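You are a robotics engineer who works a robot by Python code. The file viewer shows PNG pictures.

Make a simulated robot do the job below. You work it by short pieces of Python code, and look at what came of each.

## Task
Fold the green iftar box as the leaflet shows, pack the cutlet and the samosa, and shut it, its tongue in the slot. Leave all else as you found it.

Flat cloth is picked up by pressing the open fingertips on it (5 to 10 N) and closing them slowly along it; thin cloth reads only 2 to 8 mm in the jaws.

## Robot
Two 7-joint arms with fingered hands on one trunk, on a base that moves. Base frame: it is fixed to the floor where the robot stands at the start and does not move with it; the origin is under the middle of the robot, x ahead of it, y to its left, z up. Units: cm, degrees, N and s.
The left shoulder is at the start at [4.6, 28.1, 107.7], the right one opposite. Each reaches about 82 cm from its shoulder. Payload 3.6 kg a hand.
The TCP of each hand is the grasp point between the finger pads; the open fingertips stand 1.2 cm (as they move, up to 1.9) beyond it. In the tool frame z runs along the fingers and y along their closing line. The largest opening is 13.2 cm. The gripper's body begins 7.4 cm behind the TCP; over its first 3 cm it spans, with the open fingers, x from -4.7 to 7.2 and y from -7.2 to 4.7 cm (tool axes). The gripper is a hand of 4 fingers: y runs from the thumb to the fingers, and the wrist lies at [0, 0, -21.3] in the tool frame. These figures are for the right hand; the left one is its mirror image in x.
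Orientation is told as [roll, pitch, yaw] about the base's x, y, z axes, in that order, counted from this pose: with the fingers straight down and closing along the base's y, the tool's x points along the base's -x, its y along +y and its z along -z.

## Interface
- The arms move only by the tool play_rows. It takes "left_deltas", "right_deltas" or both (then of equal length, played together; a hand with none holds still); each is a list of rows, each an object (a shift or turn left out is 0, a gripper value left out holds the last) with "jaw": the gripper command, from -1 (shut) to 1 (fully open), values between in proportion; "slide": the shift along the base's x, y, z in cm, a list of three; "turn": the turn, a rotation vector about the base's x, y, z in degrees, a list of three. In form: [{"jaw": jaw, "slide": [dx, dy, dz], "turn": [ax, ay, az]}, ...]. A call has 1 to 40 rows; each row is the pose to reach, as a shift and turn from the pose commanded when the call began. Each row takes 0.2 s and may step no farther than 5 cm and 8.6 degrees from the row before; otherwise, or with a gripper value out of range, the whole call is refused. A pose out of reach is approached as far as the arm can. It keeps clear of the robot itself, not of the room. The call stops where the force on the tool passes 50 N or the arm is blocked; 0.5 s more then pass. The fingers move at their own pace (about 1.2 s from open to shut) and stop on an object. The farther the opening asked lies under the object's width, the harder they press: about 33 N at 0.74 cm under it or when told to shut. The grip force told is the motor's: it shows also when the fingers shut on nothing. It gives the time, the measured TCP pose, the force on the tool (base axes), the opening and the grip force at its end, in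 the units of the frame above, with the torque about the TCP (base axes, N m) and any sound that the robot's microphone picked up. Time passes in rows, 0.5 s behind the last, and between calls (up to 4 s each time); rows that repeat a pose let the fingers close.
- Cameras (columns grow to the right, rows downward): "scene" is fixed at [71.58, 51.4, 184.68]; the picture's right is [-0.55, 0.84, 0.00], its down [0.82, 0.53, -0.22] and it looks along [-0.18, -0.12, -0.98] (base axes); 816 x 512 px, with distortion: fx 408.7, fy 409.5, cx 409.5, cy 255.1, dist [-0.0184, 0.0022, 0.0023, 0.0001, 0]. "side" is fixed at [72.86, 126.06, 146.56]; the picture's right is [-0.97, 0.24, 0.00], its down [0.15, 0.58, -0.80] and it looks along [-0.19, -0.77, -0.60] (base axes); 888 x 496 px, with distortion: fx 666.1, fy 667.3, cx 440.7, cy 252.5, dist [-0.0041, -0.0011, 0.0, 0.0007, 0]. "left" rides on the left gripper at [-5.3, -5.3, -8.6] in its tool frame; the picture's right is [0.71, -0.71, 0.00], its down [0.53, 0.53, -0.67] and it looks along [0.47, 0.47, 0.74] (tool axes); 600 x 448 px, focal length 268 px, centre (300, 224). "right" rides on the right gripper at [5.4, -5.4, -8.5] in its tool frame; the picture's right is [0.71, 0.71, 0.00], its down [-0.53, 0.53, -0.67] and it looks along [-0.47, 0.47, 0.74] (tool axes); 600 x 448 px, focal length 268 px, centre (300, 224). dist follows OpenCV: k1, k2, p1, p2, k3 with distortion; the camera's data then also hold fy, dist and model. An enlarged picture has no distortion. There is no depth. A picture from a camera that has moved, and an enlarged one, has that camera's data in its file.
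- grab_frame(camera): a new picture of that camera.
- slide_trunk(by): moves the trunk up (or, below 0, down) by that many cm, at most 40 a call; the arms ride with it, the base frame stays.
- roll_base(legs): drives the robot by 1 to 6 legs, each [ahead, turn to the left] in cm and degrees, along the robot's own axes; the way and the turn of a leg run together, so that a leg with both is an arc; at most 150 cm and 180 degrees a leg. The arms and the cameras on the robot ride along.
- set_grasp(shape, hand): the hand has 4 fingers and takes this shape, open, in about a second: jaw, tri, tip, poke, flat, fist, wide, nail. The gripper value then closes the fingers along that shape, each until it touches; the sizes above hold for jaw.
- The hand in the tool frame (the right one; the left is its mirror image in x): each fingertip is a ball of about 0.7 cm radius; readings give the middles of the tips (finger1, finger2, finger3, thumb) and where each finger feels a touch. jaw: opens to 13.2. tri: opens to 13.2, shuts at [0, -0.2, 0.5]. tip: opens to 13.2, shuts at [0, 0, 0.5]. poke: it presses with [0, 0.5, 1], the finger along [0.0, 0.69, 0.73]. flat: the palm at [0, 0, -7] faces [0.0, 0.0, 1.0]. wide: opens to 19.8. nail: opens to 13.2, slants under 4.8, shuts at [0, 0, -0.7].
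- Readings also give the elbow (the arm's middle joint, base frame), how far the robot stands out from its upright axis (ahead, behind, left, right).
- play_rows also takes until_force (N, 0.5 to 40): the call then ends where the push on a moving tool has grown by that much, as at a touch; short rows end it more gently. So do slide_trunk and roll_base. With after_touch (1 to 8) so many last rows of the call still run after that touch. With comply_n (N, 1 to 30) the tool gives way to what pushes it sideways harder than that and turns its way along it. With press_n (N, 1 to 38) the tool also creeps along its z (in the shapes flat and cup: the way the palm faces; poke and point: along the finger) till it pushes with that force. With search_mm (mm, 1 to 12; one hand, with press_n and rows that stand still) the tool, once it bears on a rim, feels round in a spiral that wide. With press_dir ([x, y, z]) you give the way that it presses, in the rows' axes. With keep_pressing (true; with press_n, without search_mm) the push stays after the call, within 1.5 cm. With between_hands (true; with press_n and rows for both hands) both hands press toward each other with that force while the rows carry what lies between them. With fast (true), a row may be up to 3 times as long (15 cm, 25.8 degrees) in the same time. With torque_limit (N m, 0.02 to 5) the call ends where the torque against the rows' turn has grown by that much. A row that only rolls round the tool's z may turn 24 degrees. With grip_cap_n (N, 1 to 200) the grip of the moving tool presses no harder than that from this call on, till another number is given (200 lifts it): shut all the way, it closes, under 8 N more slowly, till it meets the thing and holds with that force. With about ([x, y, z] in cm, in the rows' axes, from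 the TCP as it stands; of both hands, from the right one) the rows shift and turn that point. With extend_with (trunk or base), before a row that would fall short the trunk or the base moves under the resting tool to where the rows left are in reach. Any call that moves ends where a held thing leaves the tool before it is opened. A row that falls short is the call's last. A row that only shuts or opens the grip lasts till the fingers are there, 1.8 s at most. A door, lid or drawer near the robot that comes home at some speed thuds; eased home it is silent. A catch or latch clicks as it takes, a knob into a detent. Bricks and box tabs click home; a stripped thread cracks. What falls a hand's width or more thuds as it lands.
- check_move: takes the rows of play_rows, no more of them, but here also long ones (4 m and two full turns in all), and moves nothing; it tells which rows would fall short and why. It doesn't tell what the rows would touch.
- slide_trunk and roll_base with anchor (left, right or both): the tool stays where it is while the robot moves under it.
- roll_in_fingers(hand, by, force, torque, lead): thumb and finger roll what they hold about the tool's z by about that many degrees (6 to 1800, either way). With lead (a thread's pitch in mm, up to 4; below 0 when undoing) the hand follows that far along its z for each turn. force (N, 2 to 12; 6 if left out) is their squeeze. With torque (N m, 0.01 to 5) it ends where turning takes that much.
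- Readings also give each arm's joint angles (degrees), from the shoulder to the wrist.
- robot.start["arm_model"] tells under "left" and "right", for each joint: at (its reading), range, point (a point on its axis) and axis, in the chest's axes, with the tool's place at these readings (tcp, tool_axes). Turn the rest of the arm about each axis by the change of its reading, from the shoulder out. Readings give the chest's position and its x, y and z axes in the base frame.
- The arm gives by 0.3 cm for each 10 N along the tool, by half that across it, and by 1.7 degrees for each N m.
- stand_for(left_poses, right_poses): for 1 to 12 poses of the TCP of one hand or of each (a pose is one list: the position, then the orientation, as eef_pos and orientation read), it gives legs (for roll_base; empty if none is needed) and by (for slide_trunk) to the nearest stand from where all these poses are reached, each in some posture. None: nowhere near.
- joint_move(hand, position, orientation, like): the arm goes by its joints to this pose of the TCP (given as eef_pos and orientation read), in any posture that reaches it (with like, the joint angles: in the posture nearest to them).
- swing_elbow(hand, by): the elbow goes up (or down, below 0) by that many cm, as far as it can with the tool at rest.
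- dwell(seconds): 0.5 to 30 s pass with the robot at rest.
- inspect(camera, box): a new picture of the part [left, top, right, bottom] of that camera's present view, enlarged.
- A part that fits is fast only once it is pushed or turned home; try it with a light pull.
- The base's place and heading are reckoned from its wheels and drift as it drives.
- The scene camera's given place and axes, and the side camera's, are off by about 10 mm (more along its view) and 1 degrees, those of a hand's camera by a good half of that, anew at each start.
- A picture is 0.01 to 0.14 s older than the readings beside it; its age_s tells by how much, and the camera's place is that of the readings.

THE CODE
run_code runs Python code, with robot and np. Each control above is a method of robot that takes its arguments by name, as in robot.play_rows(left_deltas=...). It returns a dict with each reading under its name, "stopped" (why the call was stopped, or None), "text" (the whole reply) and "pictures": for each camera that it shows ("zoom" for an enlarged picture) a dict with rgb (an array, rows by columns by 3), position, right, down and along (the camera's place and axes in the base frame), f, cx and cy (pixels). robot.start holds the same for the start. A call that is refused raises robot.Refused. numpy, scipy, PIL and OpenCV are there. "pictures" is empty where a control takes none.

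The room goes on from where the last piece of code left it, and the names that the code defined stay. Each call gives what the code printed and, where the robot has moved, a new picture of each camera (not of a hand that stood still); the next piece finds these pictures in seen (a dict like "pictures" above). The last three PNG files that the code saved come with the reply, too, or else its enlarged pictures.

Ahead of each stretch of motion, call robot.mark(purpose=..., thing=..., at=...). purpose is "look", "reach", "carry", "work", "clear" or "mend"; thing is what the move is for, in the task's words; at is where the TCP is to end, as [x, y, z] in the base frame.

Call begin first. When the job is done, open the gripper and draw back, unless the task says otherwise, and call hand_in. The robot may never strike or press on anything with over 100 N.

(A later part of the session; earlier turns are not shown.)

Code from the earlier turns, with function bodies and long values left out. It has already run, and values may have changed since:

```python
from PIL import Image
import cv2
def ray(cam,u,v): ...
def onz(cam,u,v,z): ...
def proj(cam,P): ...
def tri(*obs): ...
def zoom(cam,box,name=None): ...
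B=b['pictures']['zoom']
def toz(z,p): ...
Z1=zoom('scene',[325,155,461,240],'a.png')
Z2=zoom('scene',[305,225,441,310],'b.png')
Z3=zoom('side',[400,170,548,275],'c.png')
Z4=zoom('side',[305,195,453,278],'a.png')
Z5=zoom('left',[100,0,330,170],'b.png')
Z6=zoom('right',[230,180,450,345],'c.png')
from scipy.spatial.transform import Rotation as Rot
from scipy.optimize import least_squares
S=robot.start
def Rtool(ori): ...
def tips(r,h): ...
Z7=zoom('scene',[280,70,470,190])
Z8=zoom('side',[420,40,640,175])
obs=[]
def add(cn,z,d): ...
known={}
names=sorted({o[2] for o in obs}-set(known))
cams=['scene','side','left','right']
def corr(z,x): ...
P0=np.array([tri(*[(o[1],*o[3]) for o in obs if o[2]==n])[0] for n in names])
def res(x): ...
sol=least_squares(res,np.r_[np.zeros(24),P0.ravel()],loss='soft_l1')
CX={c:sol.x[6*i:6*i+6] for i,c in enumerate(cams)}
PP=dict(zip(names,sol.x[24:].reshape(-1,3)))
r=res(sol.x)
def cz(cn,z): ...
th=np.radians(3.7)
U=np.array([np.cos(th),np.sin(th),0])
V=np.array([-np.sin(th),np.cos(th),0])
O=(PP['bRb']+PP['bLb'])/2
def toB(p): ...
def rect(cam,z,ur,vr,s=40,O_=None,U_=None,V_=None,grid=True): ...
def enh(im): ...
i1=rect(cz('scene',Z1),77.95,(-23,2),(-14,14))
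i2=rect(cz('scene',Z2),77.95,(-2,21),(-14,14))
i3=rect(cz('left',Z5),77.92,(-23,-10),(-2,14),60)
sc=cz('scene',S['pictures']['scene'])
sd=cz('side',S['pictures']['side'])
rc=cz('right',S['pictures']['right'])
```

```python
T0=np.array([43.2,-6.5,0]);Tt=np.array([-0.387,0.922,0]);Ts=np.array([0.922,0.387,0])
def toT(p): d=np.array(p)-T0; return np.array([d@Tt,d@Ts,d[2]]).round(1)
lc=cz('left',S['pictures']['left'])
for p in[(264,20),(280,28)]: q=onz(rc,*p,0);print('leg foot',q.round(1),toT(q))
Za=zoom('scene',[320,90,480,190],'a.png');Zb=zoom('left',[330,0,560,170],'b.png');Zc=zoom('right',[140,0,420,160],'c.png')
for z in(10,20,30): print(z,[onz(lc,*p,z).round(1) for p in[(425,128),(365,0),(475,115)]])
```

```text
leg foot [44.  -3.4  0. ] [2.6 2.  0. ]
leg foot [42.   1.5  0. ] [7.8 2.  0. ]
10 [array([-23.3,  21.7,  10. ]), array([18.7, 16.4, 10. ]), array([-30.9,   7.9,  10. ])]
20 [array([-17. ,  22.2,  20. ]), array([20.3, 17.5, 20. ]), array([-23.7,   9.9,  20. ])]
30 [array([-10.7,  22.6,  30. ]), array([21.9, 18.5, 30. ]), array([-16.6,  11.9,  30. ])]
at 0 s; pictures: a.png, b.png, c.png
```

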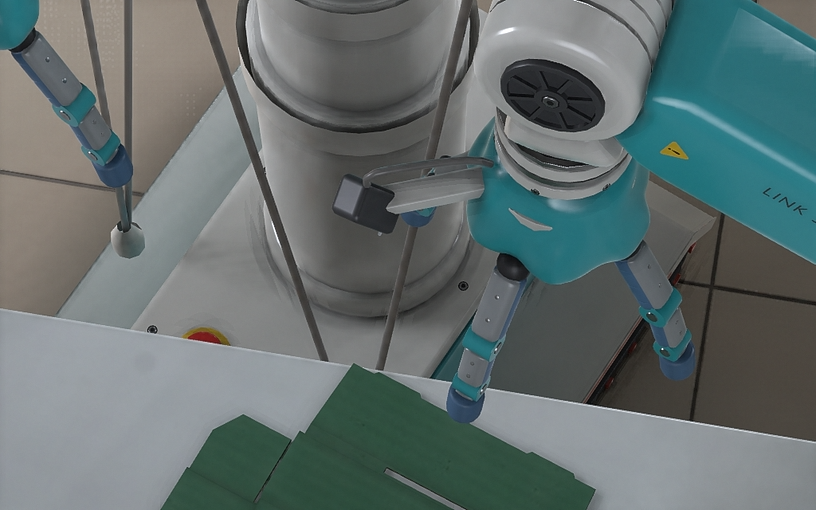

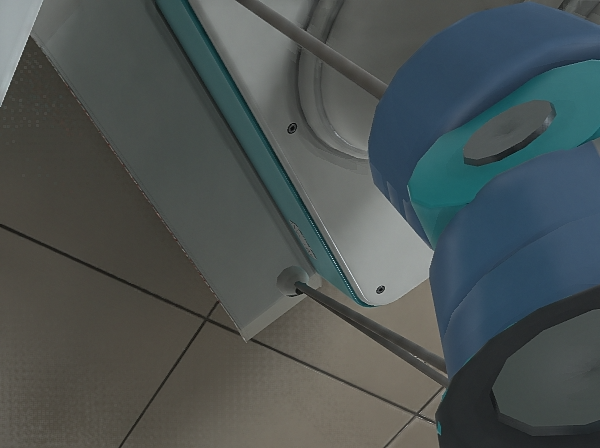

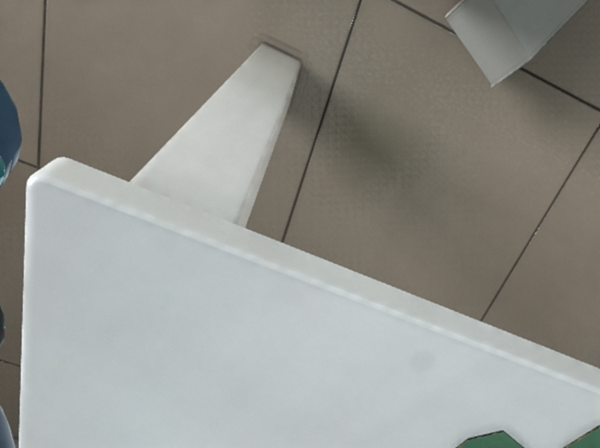

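```python
def show(r,hs=('left','right')):
    print('t',r['clock'],'stopped',r['stopped'])
    for h in hs:
        print(h,r[h+'_eef_pos'],r[h+'_orientation'],'F',r[h+'_wrist_force'],'M',r[h+'_moment'],'w',r[h+'_width'],'gf',r[h+'_gripper_force'],'elb',r[h+'_elbow'],'\n   tips',r[h+'_fingertips'],'q',r[h+'_joint angles'])
    ex={k:v for k,v in r.items() if k not in S and k!='pictures'}
    if ex: print(ex)
print('base corner',onz(cz('right',Zc),493,86,12).round(1), onz(cz('right',Zc),493,86,18).round(1))
robot.mark(purpose='reach',thing='green iftar box, right side flap',at=[50,4,78])
r=robot.set_grasp(shape='nail',hand='right');print(r['text'])
zoom('side',[410,10,558,110],'a.png');zoom('scene',[265,60,375,150],'b.png')
```

```text
base corner [24.8 20.9 12. ] [25.2 19.4 18. ]
clock: 0.9
left_eef_pos: [28.4, 30.61, 92.21]
left_orientation: [0.0, 0.2, 0.1]
left_wrist_force: [-0.5, 0.1, -0.9]
left_moment: [0.01, 0.01, 0.02]
left_width: 13.19
left_gripper_force: 0.2
left_shape: jaw
left_fingertips: [[-7.28, 0.0, 0.48], [-0.03, 7.27, 0.48], [7.28, 0.02, 0.54], [-0.01, -7.34, 0.53]]
left_joint angles: [40.2, 70.5, -13.9, 143.3, 99.8, -113.2, 165.3]
left_elbow: [19.15, 55.16, 101.78]
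right_eef_pos: [35.34, 3.1, 93.87]
right_orientation: [0.0, 0.0, -0.1]
right_wrist_force: [-0.3, -0.8, -0.3]
right_moment: [0.03, 0.0, -0.01]
right_width: 13.21
right_gripper_force: 0.1
right_shape: nail
right_fingertips: [[9.56, -0.04, -0.88], [0.0, 7.19, 0.52], [-9.61, -0.04, -0.88], [0.02, -7.3, 0.55]]
right_joint angles: [92.1, 18.5, -60.5, 99.5, 90.9, -102.4, 8.9]
right_elbow: [36.66, -25.17, 109.19]
trunk travel left (down, up): [-35.0, 32.6]
robot x, y, heading: [0.27, 0.01, -0.1]
stands out: [45.9, 25.0, 62.5, 34.5]
chest position: [1.42, -0.16, 107.31]
chest axes: [[0.998, 0.0, -0.0634], [0.0, 1.0, -0.0001], [0.0634, 0.0001, 0.998]]
at 1 s; pictures: scene, side, a.png, b.png
```

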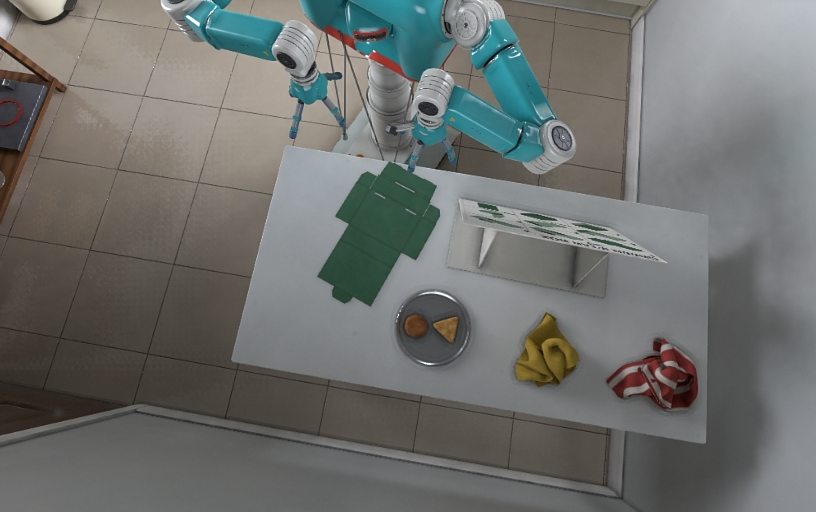

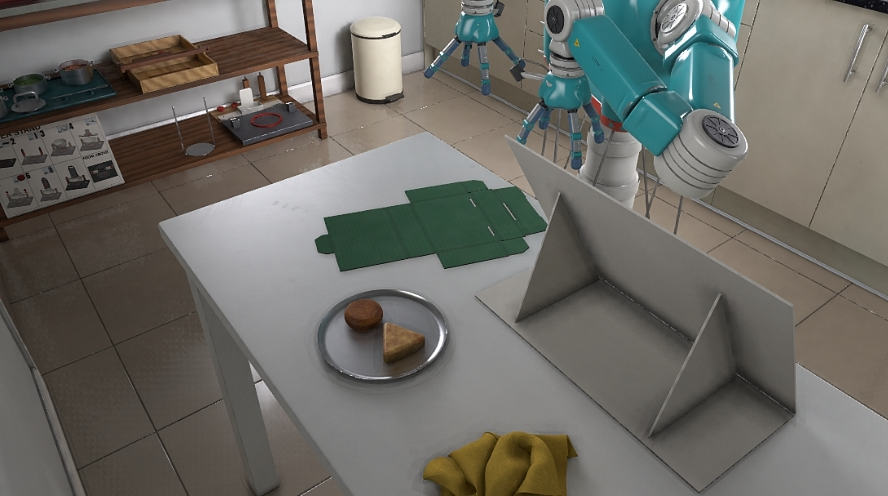

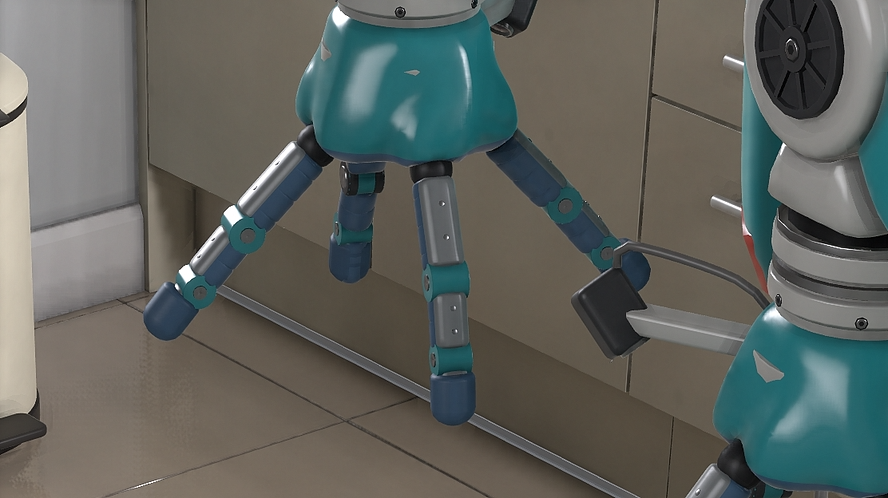

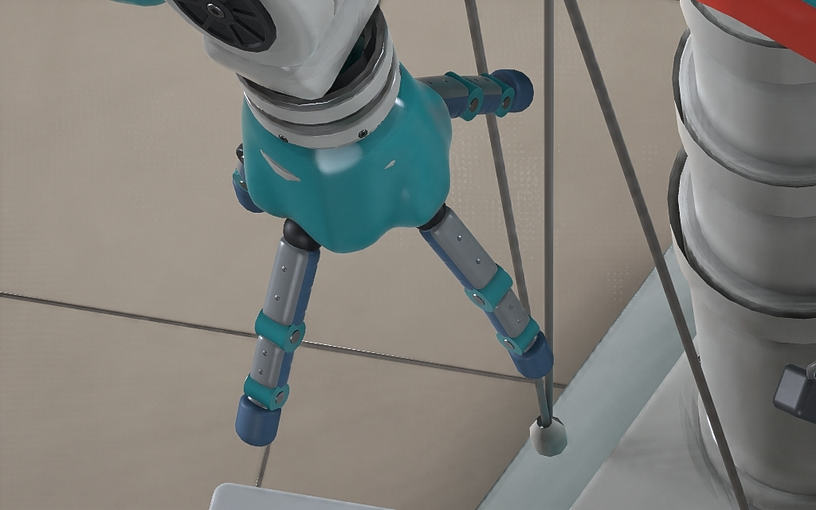

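```python
AM=S['arm_model']; last=r
def fk(h,q,chest):
    m=AM[h];R=np.eye(3);t=np.zeros(3);pts=[];axs=[]
    for i in range(7):
        p=R@np.array(m['point'][i])+t; ax=R@np.array(m['axis'][i]); ax/=np.linalg.norm(ax)
        pts.append(p);axs.append(ax)
        Ri=Rot.from_rotvec(ax*np.radians(q[i]-m['at'][i])).as_matrix()
        R=Ri@R; t=Ri@(t-p)+p
    cp,cR=chest
    tcp=R@np.array(m['tcp'])+t; Rt=R@np.array(m['tool_axes']).T
    return cR@tcp+cp, cR@Rt, np.array(pts)@cR.T+cp, np.array(axs)@cR.T
def chest_of(r): return np.array(r['chest position']),np.array(r['chest axes']).T
def ik(h,q,chest,p,R,n=30):
    q=np.array(q,float);rg=np.array(AM[h]['range'])
    for _ in range(n):
        tp,tR,pts,axs=fk(h,q,chest)
        e=np.r_[p-tp,20*Rot.from_matrix(R@tR.T).as_rotvec()]
        if np.linalg.norm(e)<0.02: break
        J=np.r_[np.cross(axs,tp-pts).T,20*axs.T]
        mid=rg.mean(1);hw=(rg[:,1]-rg[:,0])/2
        W=np.diag(1/(1+8*((q-mid)/hw)**8))
        dq=np.degrees(W@J.T@np.linalg.solve(J@W@J.T+2*np.eye(6),e))
        q=np.clip(q+dq*min(1,10/np.abs(dq).max()),rg[:,0],rg[:,1])
    return q,np.linalg.norm(e)
for h in('left','right'):
    tp,tR,pts,_=fk(h,r[h+'_joint angles'],chest_of(r));print(tp.round(2),pts[3].round(2),pts[5].round(1))
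def Rz(a): return Rot.from_euler('z',a,degrees=True).as_matrix()
def RA(ax,a): return Rot.from_rotvec(np.array(ax,float)/np.linalg.norm(ax)*np.radians(a)).as_matrix()
RD=np.diag([-1,1,-1.])
def ori(R): return Rot.from_matrix(R@RD).as_euler('xyz',degrees=True)
LF=[np.array([30.3,43.1,77.7]),np.array([44.7,48.7,104.4])]
lp=np.array([LF[0]+a*(LF[1]-LF[0])+b*Tt for a in np.linspace(0,1,20) for b in np.linspace(0,40,25)])
def segd(P,a,b):
    t=np.clip((P-a)@(b-a)/((b-a)@(b-a)),0,1);return np.linalg.norm(P-a-t[:,None]*(b-a),axis=1).min()
def leafclear(h,q,ch):
    tp,tR,pts,_=fk(h,q,ch); return [round(float(x),1) for x in(segd(lp,pts[1],pts[3]),segd(lp,pts[3],pts[5]),segd(lp,pts[5],tp))]
def follow(h,q,ch,poses,n=10,pr=True):
    for p,R in poses:
        p0,R0,_,_=fk(h,q,ch);rv=Rot.from_matrix(R@R0.T).as_rotvec();mn=np.array([99.]*3)
        for s in np.linspace(0,1,n+1)[1:]:
            q,e=ik(h,q,ch,p0+s*(np.array(p)-p0),Rot.from_rotvec(rv*s).as_matrix()@R0);mn=np.minimum(mn,leafclear(h,q,ch))
        if pr: print(' ',h,np.round(p,1),'err',round(e,1),'q',q.round(),'elb',fk(h,q,ch)[2][3].round(),'leaf',mn)
    return q
c0=chest_of(r)
for dz in(5,15):
  for (bx,by,hd) in[(11,1.7,18),(10,0.5,8)]:
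    ch=(Rz(hd)@c0[0]+[bx,by,dz],Rz(hd)@c0[1]);print(dz,bx,by,hd)
    Rb=Rz(4)@RD
    follow('left',r['left_joint angles'],ch,[([47,31,79],Rb),([52,17.5,79],RA(U,-30)@Rb),([50,27,79],RA(U,-25)@Rb)])
    follow('right',r['right_joint angles'],ch,[([52,4,79],RA(U,25)@Rb),([52,14,79],RA(U,30)@Rb),([64,8,79],RA(U,25)@Rb)])
print(robot.check_move(left_deltas=[dict(slide=[18,0,-10])]))
```

```text
[28.31 30.56 92.33] [ 18.87  55.25 101.81] [ 28.3  30.6 113.6]
[35.24  2.9  94.08] [ 36.69 -25.31 109.17] [ 35.3   2.9 115.4]
5 11 1.7 18
  left [47 31 79] err 0.0 q [  46.   34.  -45.  103.   56. -104.  137.] elb [25. 48. 95.] leaf [11.4  8.1  9.3]
  left [52.  17.5 79. ] err 0.0 q [ 42.  15. -33.  89.  60. -92. 127.] elb [26. 40. 90.] leaf [10.7  8.1 17.8]
  left [50 27 79] err 0.0 q [ 40.  27. -30.  93.  65. -96. 123.] elb [23. 46. 91.] leaf [10.8  6.2 13.9]
  right [52  4 79] err 0.0 q [ 41.  42. -51. 116.  60. -75.  -8.] elb [ 48. -33.  95.] leaf [63.  38.  32.9]
  right [52 14 79] err 0.0 q [ 47.  27. -53. 103.  56. -72.  -7.] elb [ 49. -25.  93.] leaf [71.  45.3 35.8]
  right [64  8 79] err 0.0 q [ 53.  33. -48.  85.  69. -73. -28.] elb [ 51. -27.  97.] leaf [71.3 46.1 37. ]
5 10 0.5 8
  left [47 31 79] err 0.0 q [  36.   44.  -36.  112.   57. -105.  140.] elb [25. 49. 94.] leaf [10.   7.2 12.3]
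  left [52.  17.5 79. ] err 0.0 q [ 33.  24. -25.  99.  61. -94. 131.] elb [27. 41. 89.] leaf [ 9.   7.1 17.8]
  left [50 27 79] err 0.0 q [ 29.  35. -21. 102.  66. -96. 126.] elb [24. 47. 90.] leaf [ 9.1  5.4 13.9]
  right [52  4 79] err 0.0 q [ 50.  28. -54. 101.  62. -76. -17.] elb [ 44. -32.  95.] leaf [70.1 44.  39.3]
  right [52 14 79] err 0.0 q [ 55.  14. -56.  86.  59. -71. -18.] elb [ 44. -24.  95.] leaf [70.1 45.3 35.8]
  right [64  8 79] err 0.0 q [ 63.  16. -51.  62.  71. -72. -39.] elb [ 47. -24.  99.] leaf [70.4 46.1 37. ]
15 11 1.7 18
  left [47 31 79] err 0.0 q [ 38.  28. -46.  91.  44. -94. 128.] elb [ 22.  45. 100.] leaf [17.2 11.2 10.9]
  left [52.  17.5 79. ] err 0.0 q [ 38.  12. -37.  75.  57. -80. 116.] elb [24. 38. 98.] leaf [16.7 11.4 17.8]
  left [50 27 79] err 0.0 q [ 35.  23. -35.  80.  60. -84. 112.] elb [22. 44. 99.] leaf [16.8  8.5 13.9]
  right [52  4 79] err 0.0 q [ 36.  38. -58. 103.  53. -63. -16.] elb [ 46. -33. 102.] leaf [64.8 42.2 34.2]
  right [52 14 79] err 0.0 q [ 41.  24. -59.  89.  52. -59. -15.] elb [ 46. -25. 100.] leaf [71.6 45.3 35.8]
  right [64  8 79] err 0.0 q [ 49.  28. -54.  71.  68. -61. -36.] elb [ 49. -25. 104.] leaf [71.9 46.1 37. ]
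15 10 0.5 8
  left [47 31 79] err 0.0 q [ 28.  37. -38. 100.  44. -95. 130.] elb [ 23.  47. 100.] leaf [16.  10.6 13.4]
  left [52.  17.5 79. ] err 0.0 q [ 29.  21. -29.  86.  57. -82. 119.] elb [25. 39. 97.] leaf [15.3 10.7 17.8]
  left [50 27 79] err 0.0 q [ 25.  32. -26.  90.  60. -84. 115.] elb [22. 45. 98.] leaf [15.3  8.  13.9]
  right [52  4 79] err 0.0 q [ 45.  24. -60.  88.  58. -65. -26.] elb [ 41. -31. 102.] leaf [71.8 47.5 40.5]
  right [52 14 79] err 0.0 q [ 49.  10. -60.  72.  57. -59. -27.] elb [ 41. -23. 101.] leaf [69.7 45.3 35.8]
  right [64  8 79] err 0.0 q [ 60.   8. -54.  43.  71. -61. -52.] elb [ 45. -20. 106.] leaf [68.2 46.1 37. ]
{'stopped': None, 'text': 'every row is in reach\nleft fingertips at the last pose, as now bent (base frame): [[53.6, 30.8, 81.8], [46.3, 38.1, 81.8], [39.0, 30.8, 81.8], [46.3, 23.5, 81.8]]', 'every row is in reach': '', 'left fingertips at the last pose, as now bent (base frame)': [[53.6, 30.8, 81.8], [46.3, 38.1, 81.8], [39.0, 30.8, 81.8], [46.3, 23.5, 81.8]], 'pictures': {}}
at 1 s; pictures: scene, side
```

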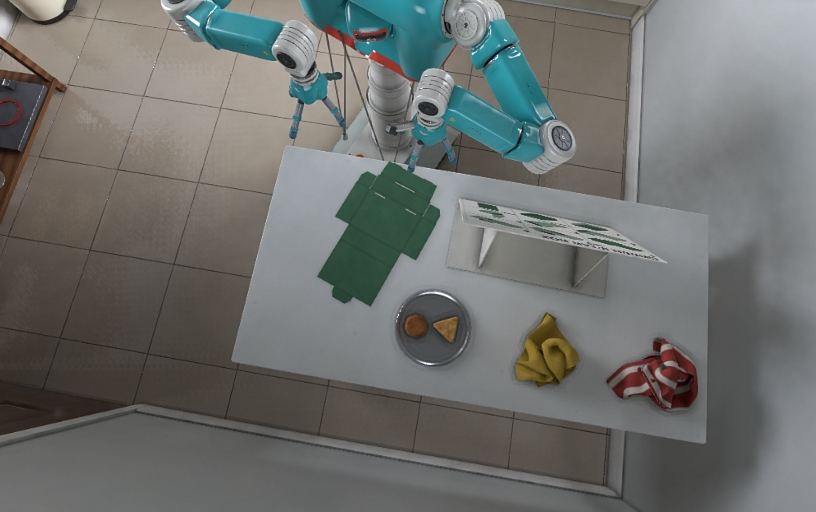

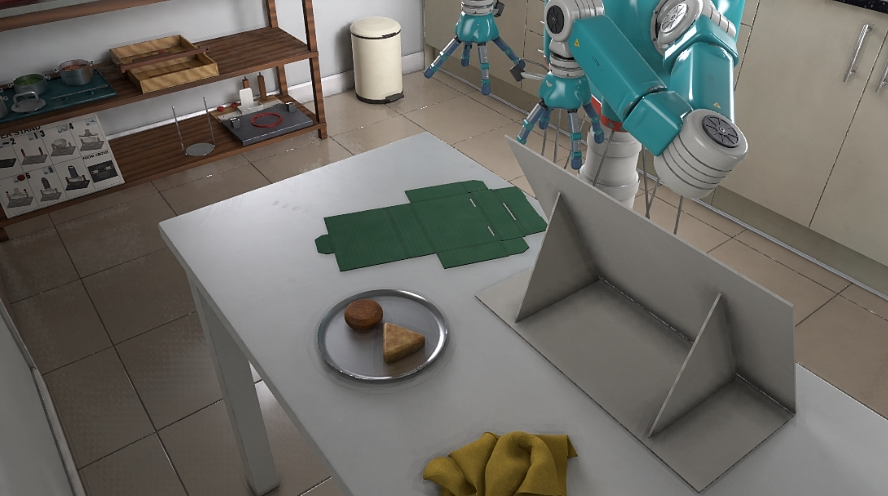

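```python
robot.mark(purpose='reach',thing='green iftar box',at=[46.5,28,78])
r=robot.slide_trunk(by=17,anchor='both');show(r);print(r['chest position'],r['chest axes'],r['stands out'])
ch=chest_of(r); ch2=(Rz(18)@(ch[0]-[0.27,0,0])+[11.1,1.7,0],Rz(18)@ch[1])
cl=leafclear('left',r['left_joint angles'],ch2);print(cl)
if r['stopped'] is None and min(cl)>9:
    r=robot.roll_base(legs=[[11,18]]);show(r);print(r['robot x, y, heading'],r['chest position'])
last=r
```

```text
t 4.0 stopped None
left [28.28, 31.0, 92.04] [0.0, 0.3, 0.1] F [0.1, -0.1, -0.5] M [0.02, 0.03, -0.01] w 13.19 gf 0.0 elb [12.39, 54.55, 110.59] 
   tips [[-7.28, 0.0, 0.48], [-0.03, 7.27, 0.48], [7.28, 0.02, 0.54], [-0.01, -7.34, 0.53]] q [18.2, 62.6, -33.2, 136.1, 62.4, -98.9, 151.0]
right [35.36, 3.15, 93.83] [0.0, 0.0, -0.1] F [0.4, -0.1, 0.0] M [-0.02, 0.01, 0.0] w 13.18 gf 0.0 elb [34.39, -25.54, 116.99] 
   tips [[9.47, -0.04, -0.79], [0.0, 7.19, 0.52], [-9.49, 0.02, -0.88], [0.02, -7.3, 0.55]] q [75.1, 14.2, -76.6, 94.1, 74.4, -87.6, 3.4]
[0.33, 0.07, 124.34] [[1.0, 0.0, -0.008], [0.0, 1.0, 0.0], [0.008, 0.0, 1.0]] [45.8, 25.0, 61.9, 34.8]
[31.3, 20.8, 10.3]
t 6.0 stopped None
left [28.75, 38.68, 92.1] [0.1, 0.1, 17.4] F [0.0, 0.1, -0.9] M [0.01, -0.02, 0.0] w 13.19 gf 0.1 elb [6.47, 56.47, 110.48] 
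   tips [[-7.28, 0.0, 0.48], [-0.03, 7.27, 0.48], [7.28, 0.02, 0.54], [-0.01, -7.34, 0.53]] q [18.2, 62.6, -33.1, 136.2, 62.5, -99.0, 151.1]
right [43.63, 14.42, 93.99] [0.0, 0.1, 17.3] F [-0.2, 0.1, 0.3] M [0.02, 0.02, -0.03] w 13.18 gf 0.0 elb [51.25, -13.36, 117.34] 
   tips [[9.47, -0.04, -0.79], [0.0, 7.19, 0.52], [-9.49, 0.02, -0.88], [0.02, -7.3, 0.55]] q [75.2, 14.2, -76.6, 94.1, 74.4, -87.7, 3.5]
[11.06, 0.85, 17.4] [11.18, 0.83, 124.32]
at 6 s; pictures: scene, right, left, side
```

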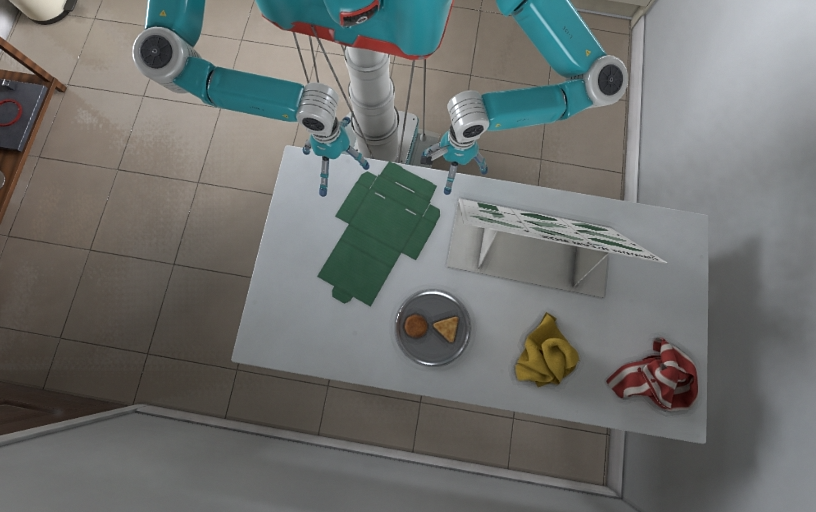

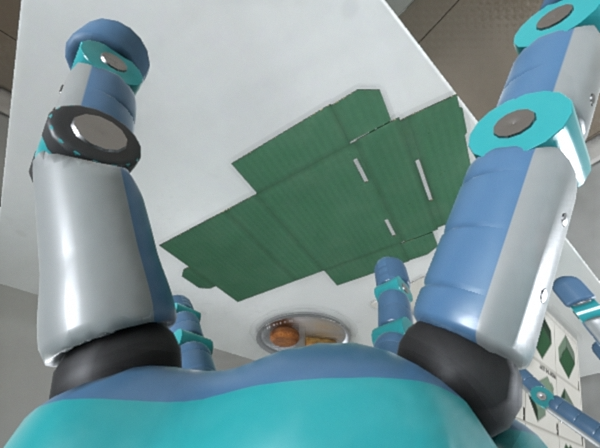

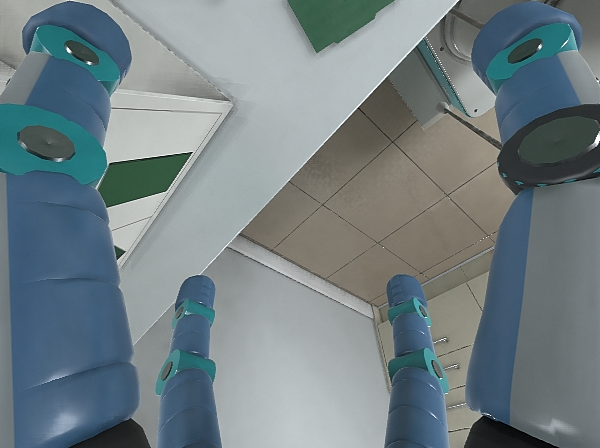

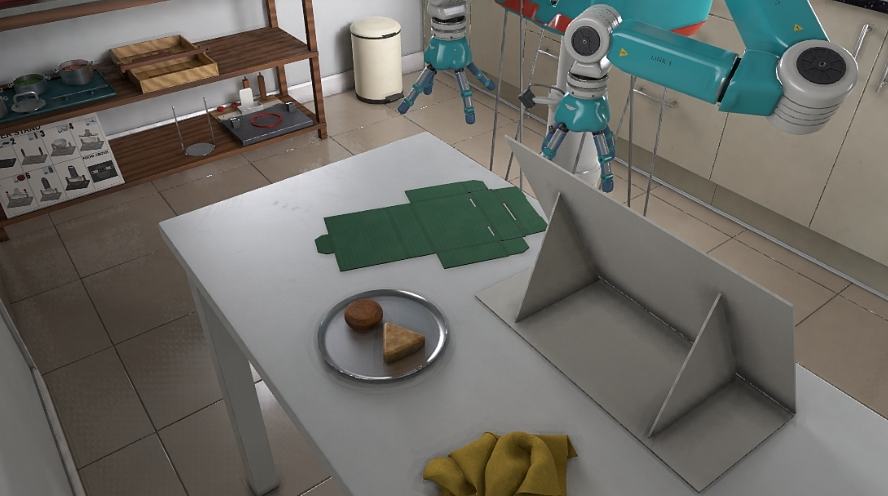

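```python
CMD={};JAW={'left':1.,'right':1.}
def sync(r,hs=('left','right')):
    for h in hs: CMD[h]=(np.array(r[h+'_eef_pos'],float),Rtool(r[h+'_orientation']))
sync(last)
def J(o): return float(np.clip(o/6.6-1,-1,1))
def path(h,wps,smooth):
    # dense path through waypoints (p,R,opening or None)
    p0,R0=CMD[h];j0=JAW[h];P=[p0];Rs=[R0];Js=[j0];K=[0.]
    for i,w in enumerate(wps):
        p=np.array(w[0],float);R=w[1];j=j0 if len(w)<3 or w[2] is None else J(w[2])
        rv=Rot.from_matrix(R@R0.T).as_rotvec()
        for s in np.linspace(0,1,41)[1:]:
            P.append(p0+s*(p-p0));Rs.append(Rot.from_rotvec(rv*s).as_matrix()@R0);Js.append(j0+s*(j-j0));K.append(i+s)
        p0,R0,j0=p,R,j
    P=np.array(P)
    if smooth and len(wps)>1:
        from scipy.ndimage import gaussian_filter1d
        ext=np.r_[2*P[0]-P[40:0:-1],P,2*P[-1]-P[-2:-42:-1]]
        P=gaussian_filter1d(ext,smooth,axis=0)[40:-40]
    return P,Rs,np.array(Js)
def plan(left=None,right=None,step=3.0,ang=7.5,smooth=0,hold=0):
    hs={h:path(h,w,smooth) for h,w in(('left',left),('right',right)) if w}
    n=max(len(v[0]) for v in hs.values())
    idx={h:np.linspace(0,len(v[0])-1,n) for h,v in hs.items()}
    def at(h,i):
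        P,Rs,Js=hs[h];x=np.interp(i,np.arange(n),idx[h]);a=min(int(x),len(P)-2);f=x-a
        return P[a]*(1-f)+P[a+1]*f,Rot.from_rotvec(f*Rot.from_matrix(Rs[a+1]@Rs[a].T).as_rotvec()).as_matrix()@Rs[a],Js[a]*(1-f)+Js[a+1]*f
    cost=np.zeros(n)
    for h in hs:
        ps=[at(h,i) for i in range(n)]
        c=[0]+[max(np.linalg.norm(b[0]-a[0])/step,np.degrees(Rot.from_matrix(b[1]@a[1].T).magnitude())/ang,abs(b[2]-a[2])/0.35,1e-4) for a,b in zip(ps,ps[1:])]
        cost=np.maximum(cost,c)
    cum=np.cumsum(cost);m=max(1,int(np.ceil(cum[-1])))
    ii=np.interp(np.linspace(0,cum[-1],m+1)[1:],cum,np.arange(n))
    return {h:[at(h,i) for i in ii]+[at(h,n-1)]*hold for h in hs}
def rows(pl):
    out={}
    for h,ps in pl.items():
        p0,R0=CMD[h]
        out[h+'_deltas']=[dict(slide=[float(x) for x in p-p0],turn=[float(x) for x in np.degrees(Rot.from_matrix(R@R0.T).as_rotvec())],**({'jaw':float(j)} if any(abs(q[2]-JAW[h])>1e-6 for q in ps) else {})) for p,R,j in ps]
    return out
def chk(pl):
    print('rows',len(next(iter(pl.values()))),robot.check_move(**rows(pl))['text'])
    for h,ps in pl.items():
        q=last[h+'_joint angles'];ch=chest_of(last);mn=np.array([99.]*3)
        for p,R,j in ps:
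            q,e=ik(h,q,ch,p,R);mn=np.minimum(mn,leafclear(h,q,ch))
        print(h,'model q',q.round(),'elb',fk(h,q,ch)[2][3].round(),'leaf',mn,'err',round(e,2))
def play(pl,quiet=False,**kw):
    global last
    r=robot.play_rows(**rows(pl),**kw);last=r
    for h,ps in pl.items():
        JAW[h]=ps[-1][2]
        if r['stopped'] is None and not any(k in kw for k in('press_n','comply_n')) and np.linalg.norm(np.array(r[h+'_eef_pos'])-ps[-1][0])<1.0: CMD[h]=(ps[-1][0],ps[-1][1])
        else:
            R=Rtool(r[h+'_orientation']);F=R.T@np.array(r[h+'_wrist_force'])
            CMD[h]=(np.array(r[h+'_eef_pos'])-R@(F*[.015,.015,.03]),R)
    if not quiet: show(r,tuple(pl))
    return r
def mv(left=None,right=None,step=3.0,ang=7.5,smooth=0,hold=0,**kw):
    return play(plan(left,right,step,ang,smooth,hold),**kw)
ZT=77.75
BOX=dict(O=O.copy(),th=3.7)
def axes():
    t=np.radians(BOX['th']);return np.array([np.cos(t),np.sin(t),0]),np.array([-np.sin(t),np.cos(t),0])
def Bp(u,v,w):
    U,V=axes();p=BOX['O']+u*U+v*V;p[2]=ZT+w;return p
def Bq(p):
    U,V=axes();d=np.array(p)-BOX['O'];return np.stack([d@U,d@V,np.array(p)[...,2]-ZT],-1)
def BR(yaw,leanv=0,leanu=0):
    # hand pointing down with yaw (box frame); wrist leaning to +v by leanv, to +u by leanu
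    U,V=axes();m=np.hypot(leanv,leanu);R=Rz(BOX['th']+yaw)@RD
    return R if m==0 else RA(-U*leanv+V*leanu,m)@R
robot.mark(purpose='reach',thing='green iftar box floor',at=list(Bp(-5.5,2.2,1.2)))
pl=plan(left=[(Bp(-14,4,11),BR(-60,4),6),(Bp(-5.5,2.2,3.6),BR(-135,10),2.5)],right=[([50,3,89],BR(0,-10),4.4)],smooth=10)
chk(pl)
```

```text
rows 20 every row is in reach
left fingertips at the last pose, as now bent (base frame): [[41.9, 26.3, 81.9], [52.2, 26.9, 81.9], [51.5, 37.1, 80.1], [41.2, 36.4, 80.1]]
right fingertips at the last pose, as now bent (base frame): [[40.6, 2.2, 89.8], [49.6, 10.1, 89.8], [59.5, 3.4, 89.8], [50.5, -4.2, 87.3]]
left model q [ 47.  41. -65.  89.  69. -72.  -6.] elb [ 23.  50. 110.] leaf [19.7  9.5  9.8] err 0.0
right model q [ 58.  39. -73. 109.  65. -75.   5.] elb [ 52. -29. 113.] leaf [64.5 36.6 32.8] err 0.01
at 6 s; pictures: scene, side
```

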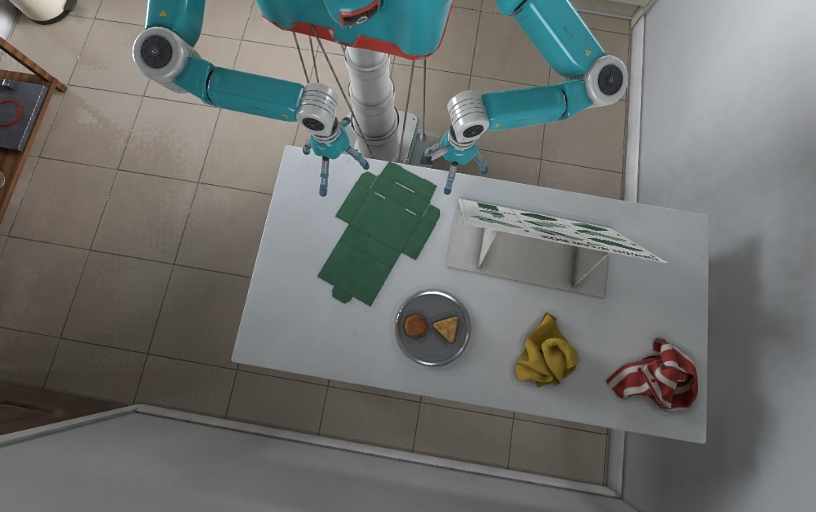

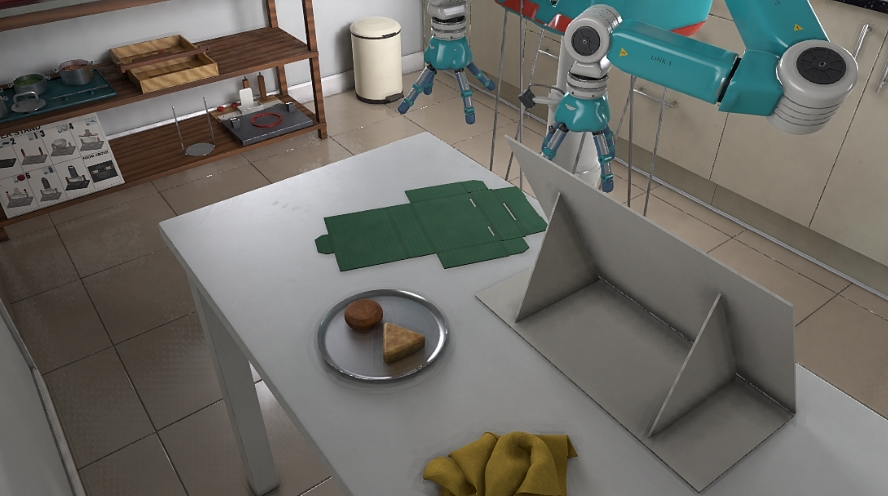

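```python
r=play(pl);print(leafclear('left',r['left_joint angles'],chest_of(r)))
zoom('side',[330,90,478,190],'a.png');zoom('side',[420,150,568,260],'b.png');zoom('scene',[250,140,450,270],'c.png')
```

```text
t 11.2 stopped None
left [46.63, 31.78, 81.38] [6.9, -7.1, -131.7] F [-0.2, -0.5, -0.5] M [-0.03, 0.03, 0.03] w 2.52 gf 0.0 elb [22.57, 50.22, 109.19] 
   tips [[-1.87, -0.03, 0.51], [-0.04, 1.91, 0.48], [1.9, -0.03, 0.48], [-0.03, -1.92, 0.49]] q [46.3, 41.3, -63.6, 89.7, 68.2, -73.4, -6.0]
right [50.03, 2.96, 88.96] [9.7, 0.0, 3.9] F [0.0, 0.5, 0.0] M [0.0, 0.05, 0.0] w 4.28 gf 0.1 elb [52.15, -29.07, 114.36] 
   tips [[9.58, 0.02, -0.95], [-0.03, 2.88, -0.67], [-9.58, -0.04, -0.87], [0.02, -2.89, -0.6]] q [60.2, 39.3, -75.1, 109.7, 65.9, -74.5, 5.3]
{"left joints allow a turn about the tool's z of": [170.0, -220.0], "right joints allow a turn about the tool's z of": [200.0, -190.0]}
[19.8, 9.7, 13.1]
at 11 s; pictures: scene, right, left, side, a.png, b.png, c.png
```

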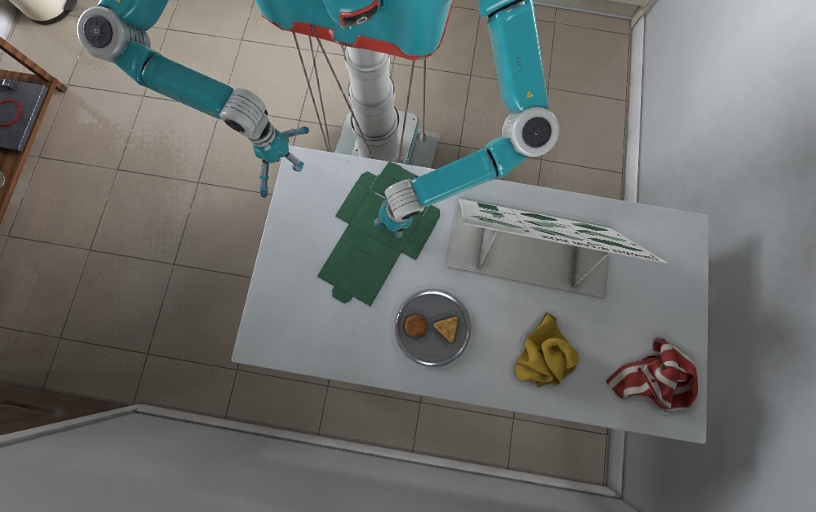

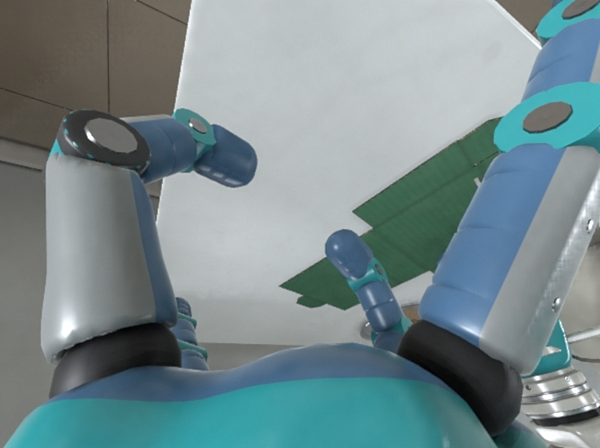

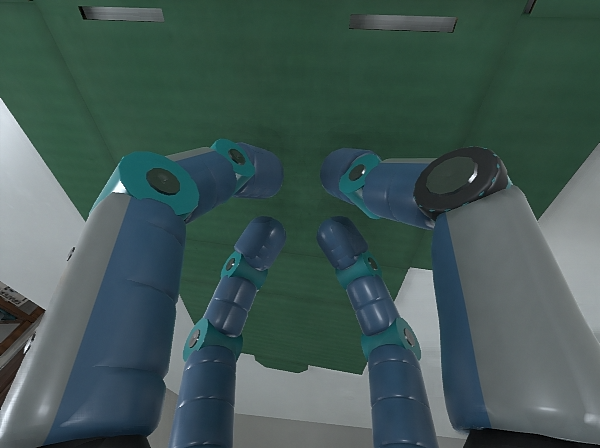

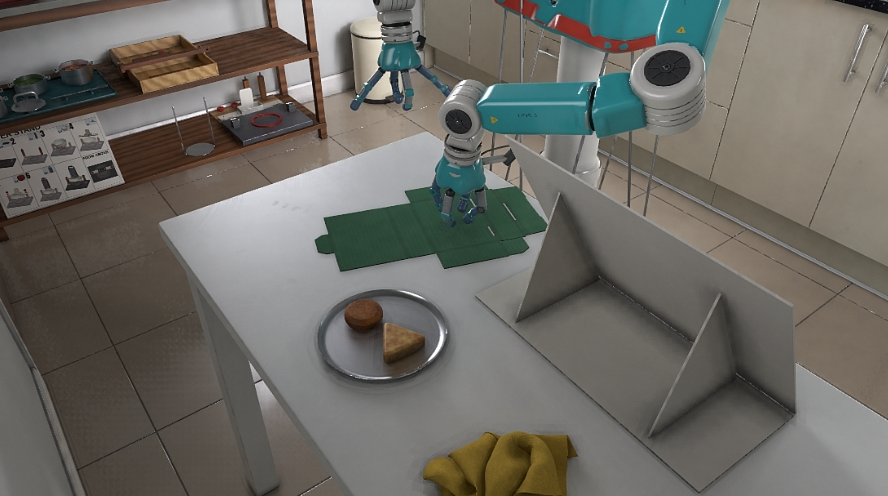

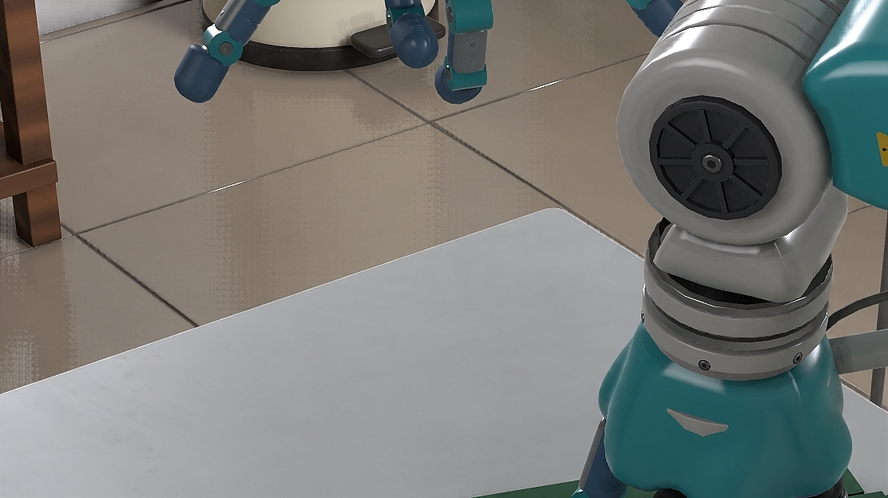

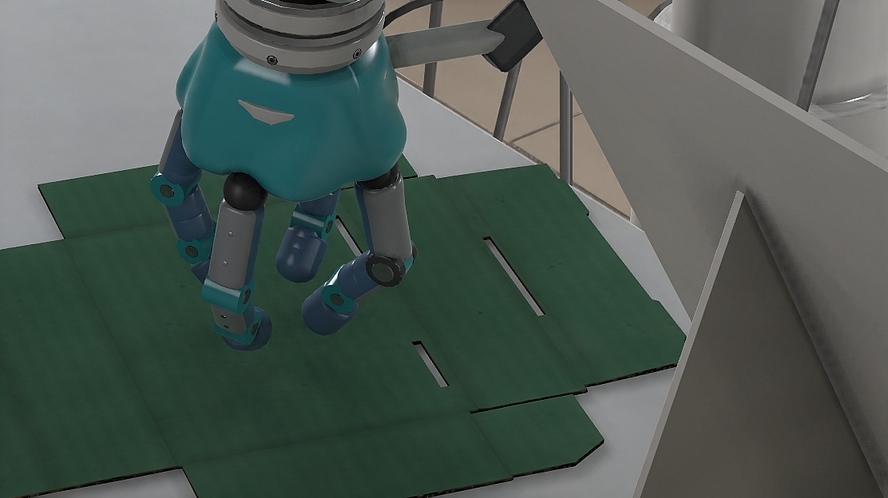

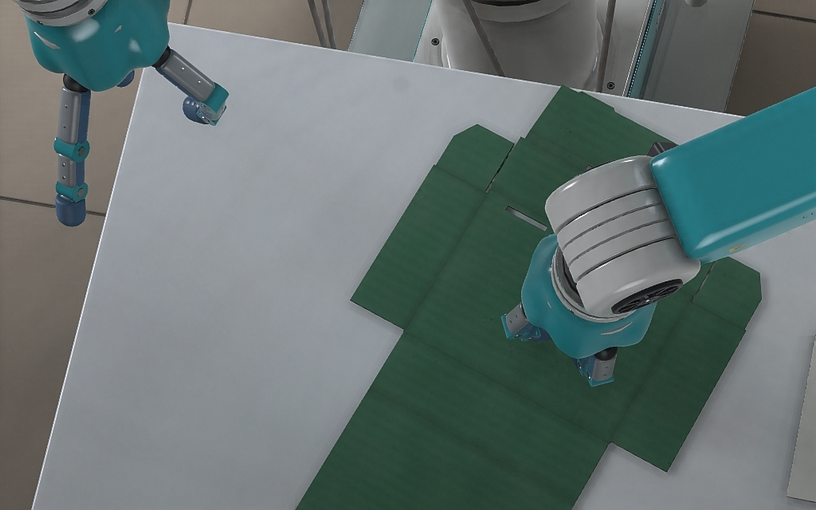

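```python
Zl0=r['pictures']['left'] if 'left' in r['pictures'] else seen['left']
zoom('right',[150,90,290,200],'a.png');zoom('right',[300,215,430,330],'b.png')
p,R=CMD['left']
r=mv(left=[(p+[0,0,-3.2],R)],step=0.3,until_force=4)
print(tips(r,'left').round(2)); print(r['text'])
```

```text
t 13.4 stopped stopped in row 8 (left hand): the force on the tool changed by as much as was asked; the commanded pose now lies on the row's line, as far along as the tool got
left [46.71, 31.82, 79.85] [6.8, -7.0, -131.6] F [0.1, 0.1, 2.6] M [0.0, 0.04, -0.01] w 2.54 gf 0.0 elb [22.64, 49.67, 108.55] 
   tips [[-1.87, -0.03, 0.51], [-0.04, 1.91, 0.48], [1.9, -0.03, 0.48], [-0.03, -1.92, 0.49]] q [45.5, 39.7, -64.2, 86.9, 67.2, -71.7, -7.3]
{'left_touch': [None, None, [1.75, -0.4, 1.33], [0.37, -2.02, 1.3]], "left joints allow a turn about the tool's z of": [170.0, -220.0], 'stopped in row 8 (left hand)': "the force on the tool changed by as much as was asked; the commanded pose now lies on the row's line, as far along as the tool got"}
[[45.46 30.37 79.57]
 [48.12 30.47 79.61]
 [47.94 33.17 79.14]
 [45.25 32.96 79.15]]
clock: 13.4
left_eef_pos: [46.71, 31.82, 79.85]
left_orientation: [6.8, -7.0, -131.6]
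left_wrist_force: [0.1, 0.1, 2.6]
left_moment: [0.0, 0.04, -0.01]
left_width: 2.54
left_gripper_force: 0.0
left_shape: jaw
left_fingertips: [[-1.87, -0.03, 0.51], [-0.04, 1.91, 0.48], [1.9, -0.03, 0.48], [-0.03, -1.92, 0.49]]
left_touch: [-, -, [1.75, -0.4, 1.33], [0.37, -2.02, 1.3]]
left_joint angles: [45.5, 39.7, -64.2, 86.9, 67.2, -71.7, -7.3]
left_elbow: [22.64, 49.67, 108.55]
right_eef_pos: [50.02, 2.93, 88.96]
right_orientation: [9.7, 0.0, 3.9]
right_wrist_force: [-0.6, -0.3, 0.5]
right_moment: [-0.03, -0.05, 0.01]
right_width: 4.28
right_gripper_force: 0.1
right_shape: nail
right_fingertips: [[9.58, 0.02, -0.95], [-0.03, 2.88, -0.67], [-9.58, -0.04, -0.87], [0.02, -2.89, -0.6]]
right_joint angles: [60.2, 39.3, -75.1, 109.7, 65.9, -74.5, 5.3]
right_elbow: [52.15, -29.07, 114.36]
left joints allow a turn about the tool's z of: [170.0, -220.0]
trunk travel left (down, up): [-52.0, 15.6]
robot x, y, heading: [11.06, 0.85, 17.4]
stands out: [49.5, 25.6, 50.3, 46.8]
chest position: [11.12, 0.88, 124.31]
chest axes: [[0.9542, 0.299, -0.0079], [-0.2991, 0.9542, 0.0], [0.0075, 0.0023, 1.0]]
stopped in row 8 (left hand): the force on the tool changed by as much as was asked; the commanded pose now lies on the row's line, as far along as the tool got
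at 13 s; pictures: scene, left, side, a.png, b.png
```

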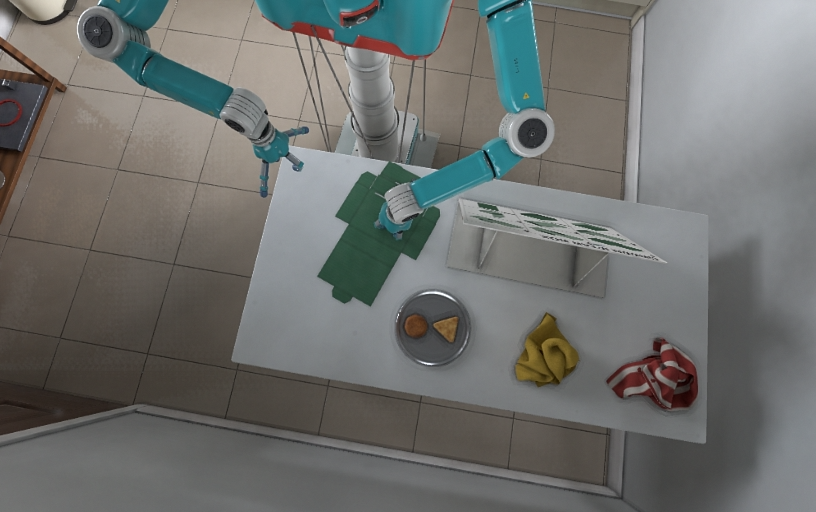

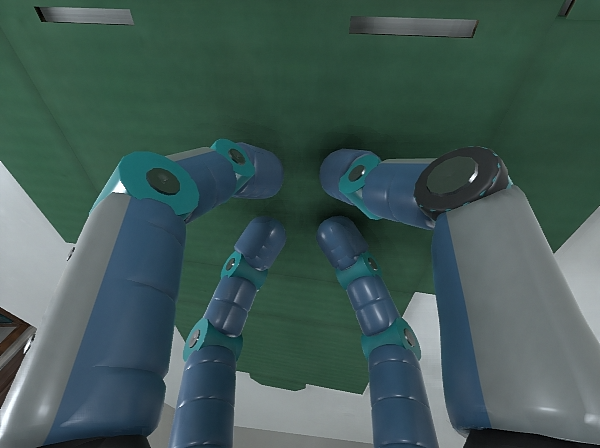

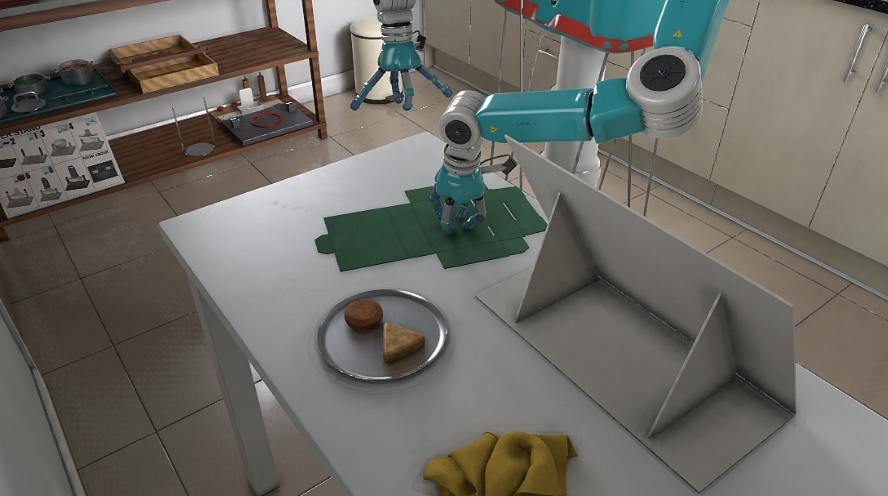

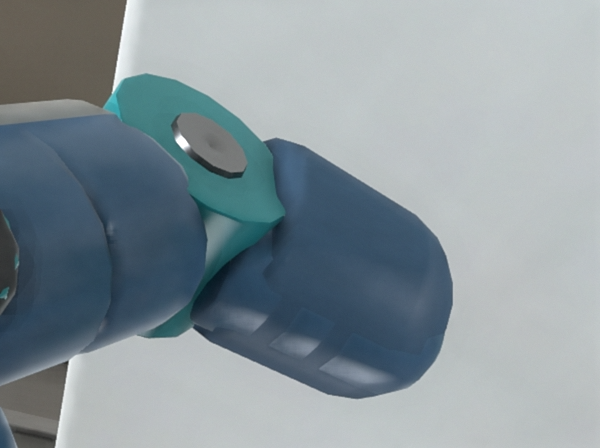

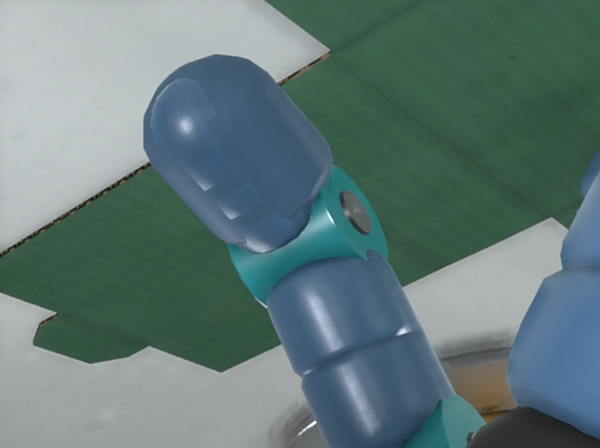

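```python
ZT=78.07
def touches(r,h):
    t=r.get(h+'_touch') or []
    return [None if x is None else (np.array(r[h+'_eef_pos'])+Rtool(r[h+'_orientation'])@np.array(x)).round(2) for x in t]
print(touches(r,'left'))
p,R=CMD['left'];piv=np.array([1.35,-1.35,0.5])
R2=BR(-135,24);c=p+R@piv+np.array([6,-13,0]);p2=c-R2@piv
robot.mark(purpose='carry',thing='green iftar box blank, to free room on the table',at=list(p2))
pl=plan(left=[(p,R),(p2,R2)],step=1.2,hold=1)
for k in pl: pl[k]=[(p,R,JAW[k])]*2+pl[k]
chk(pl)
r=play(pl,press_n=5,press_dir=[0,0,-1]);print(touches(r,'left'))
Z1=zoom('scene',[270,140,440,320],'a.png');Z3=zoom('side',[240,130,520,270],'b.png')
```

```text
[None, None, array([47.57, 33.15, 78.28]), array([45.45, 33.18, 78.29])]
rows 15 every row is in reach
left fingertips at the last pose, as now bent (base frame): [[51.5, 17.5, 80.2], [54.1, 17.7, 80.2], [54.0, 20.1, 79.1], [51.3, 19.9, 79.1]]
left model q [ 49.  22. -61.  69.  74. -66. -13.] elb [ 28.  41. 106.] leaf [17.1  9.2 13.1] err 0.0
t 16.6 stopped None
left [52.53, 19.04, 80.04] [17.3, -16.6, -134.2] F [-1.0, 1.2, 4.8] M [0.1, 0.08, -0.02] w 2.58 gf 0.0 elb [27.43, 41.75, 105.75] 
   tips [[-1.87, -0.03, 0.51], [-0.04, 1.91, 0.48], [1.9, -0.03, 0.48], [-0.03, -1.92, 0.49]] q [48.6, 21.9, -60.4, 69.9, 73.6, -67.0, -13.2]
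{'left_touch': [None, None, None, [0.37, -2.08, 1.25]], "left joints allow a turn about the tool's z of": [160.0, -210.0]}
[None, None, None, array([51.26, 20.05, 78.2 ])]
at 17 s; pictures: scene, left, side, a.png, b.png
```

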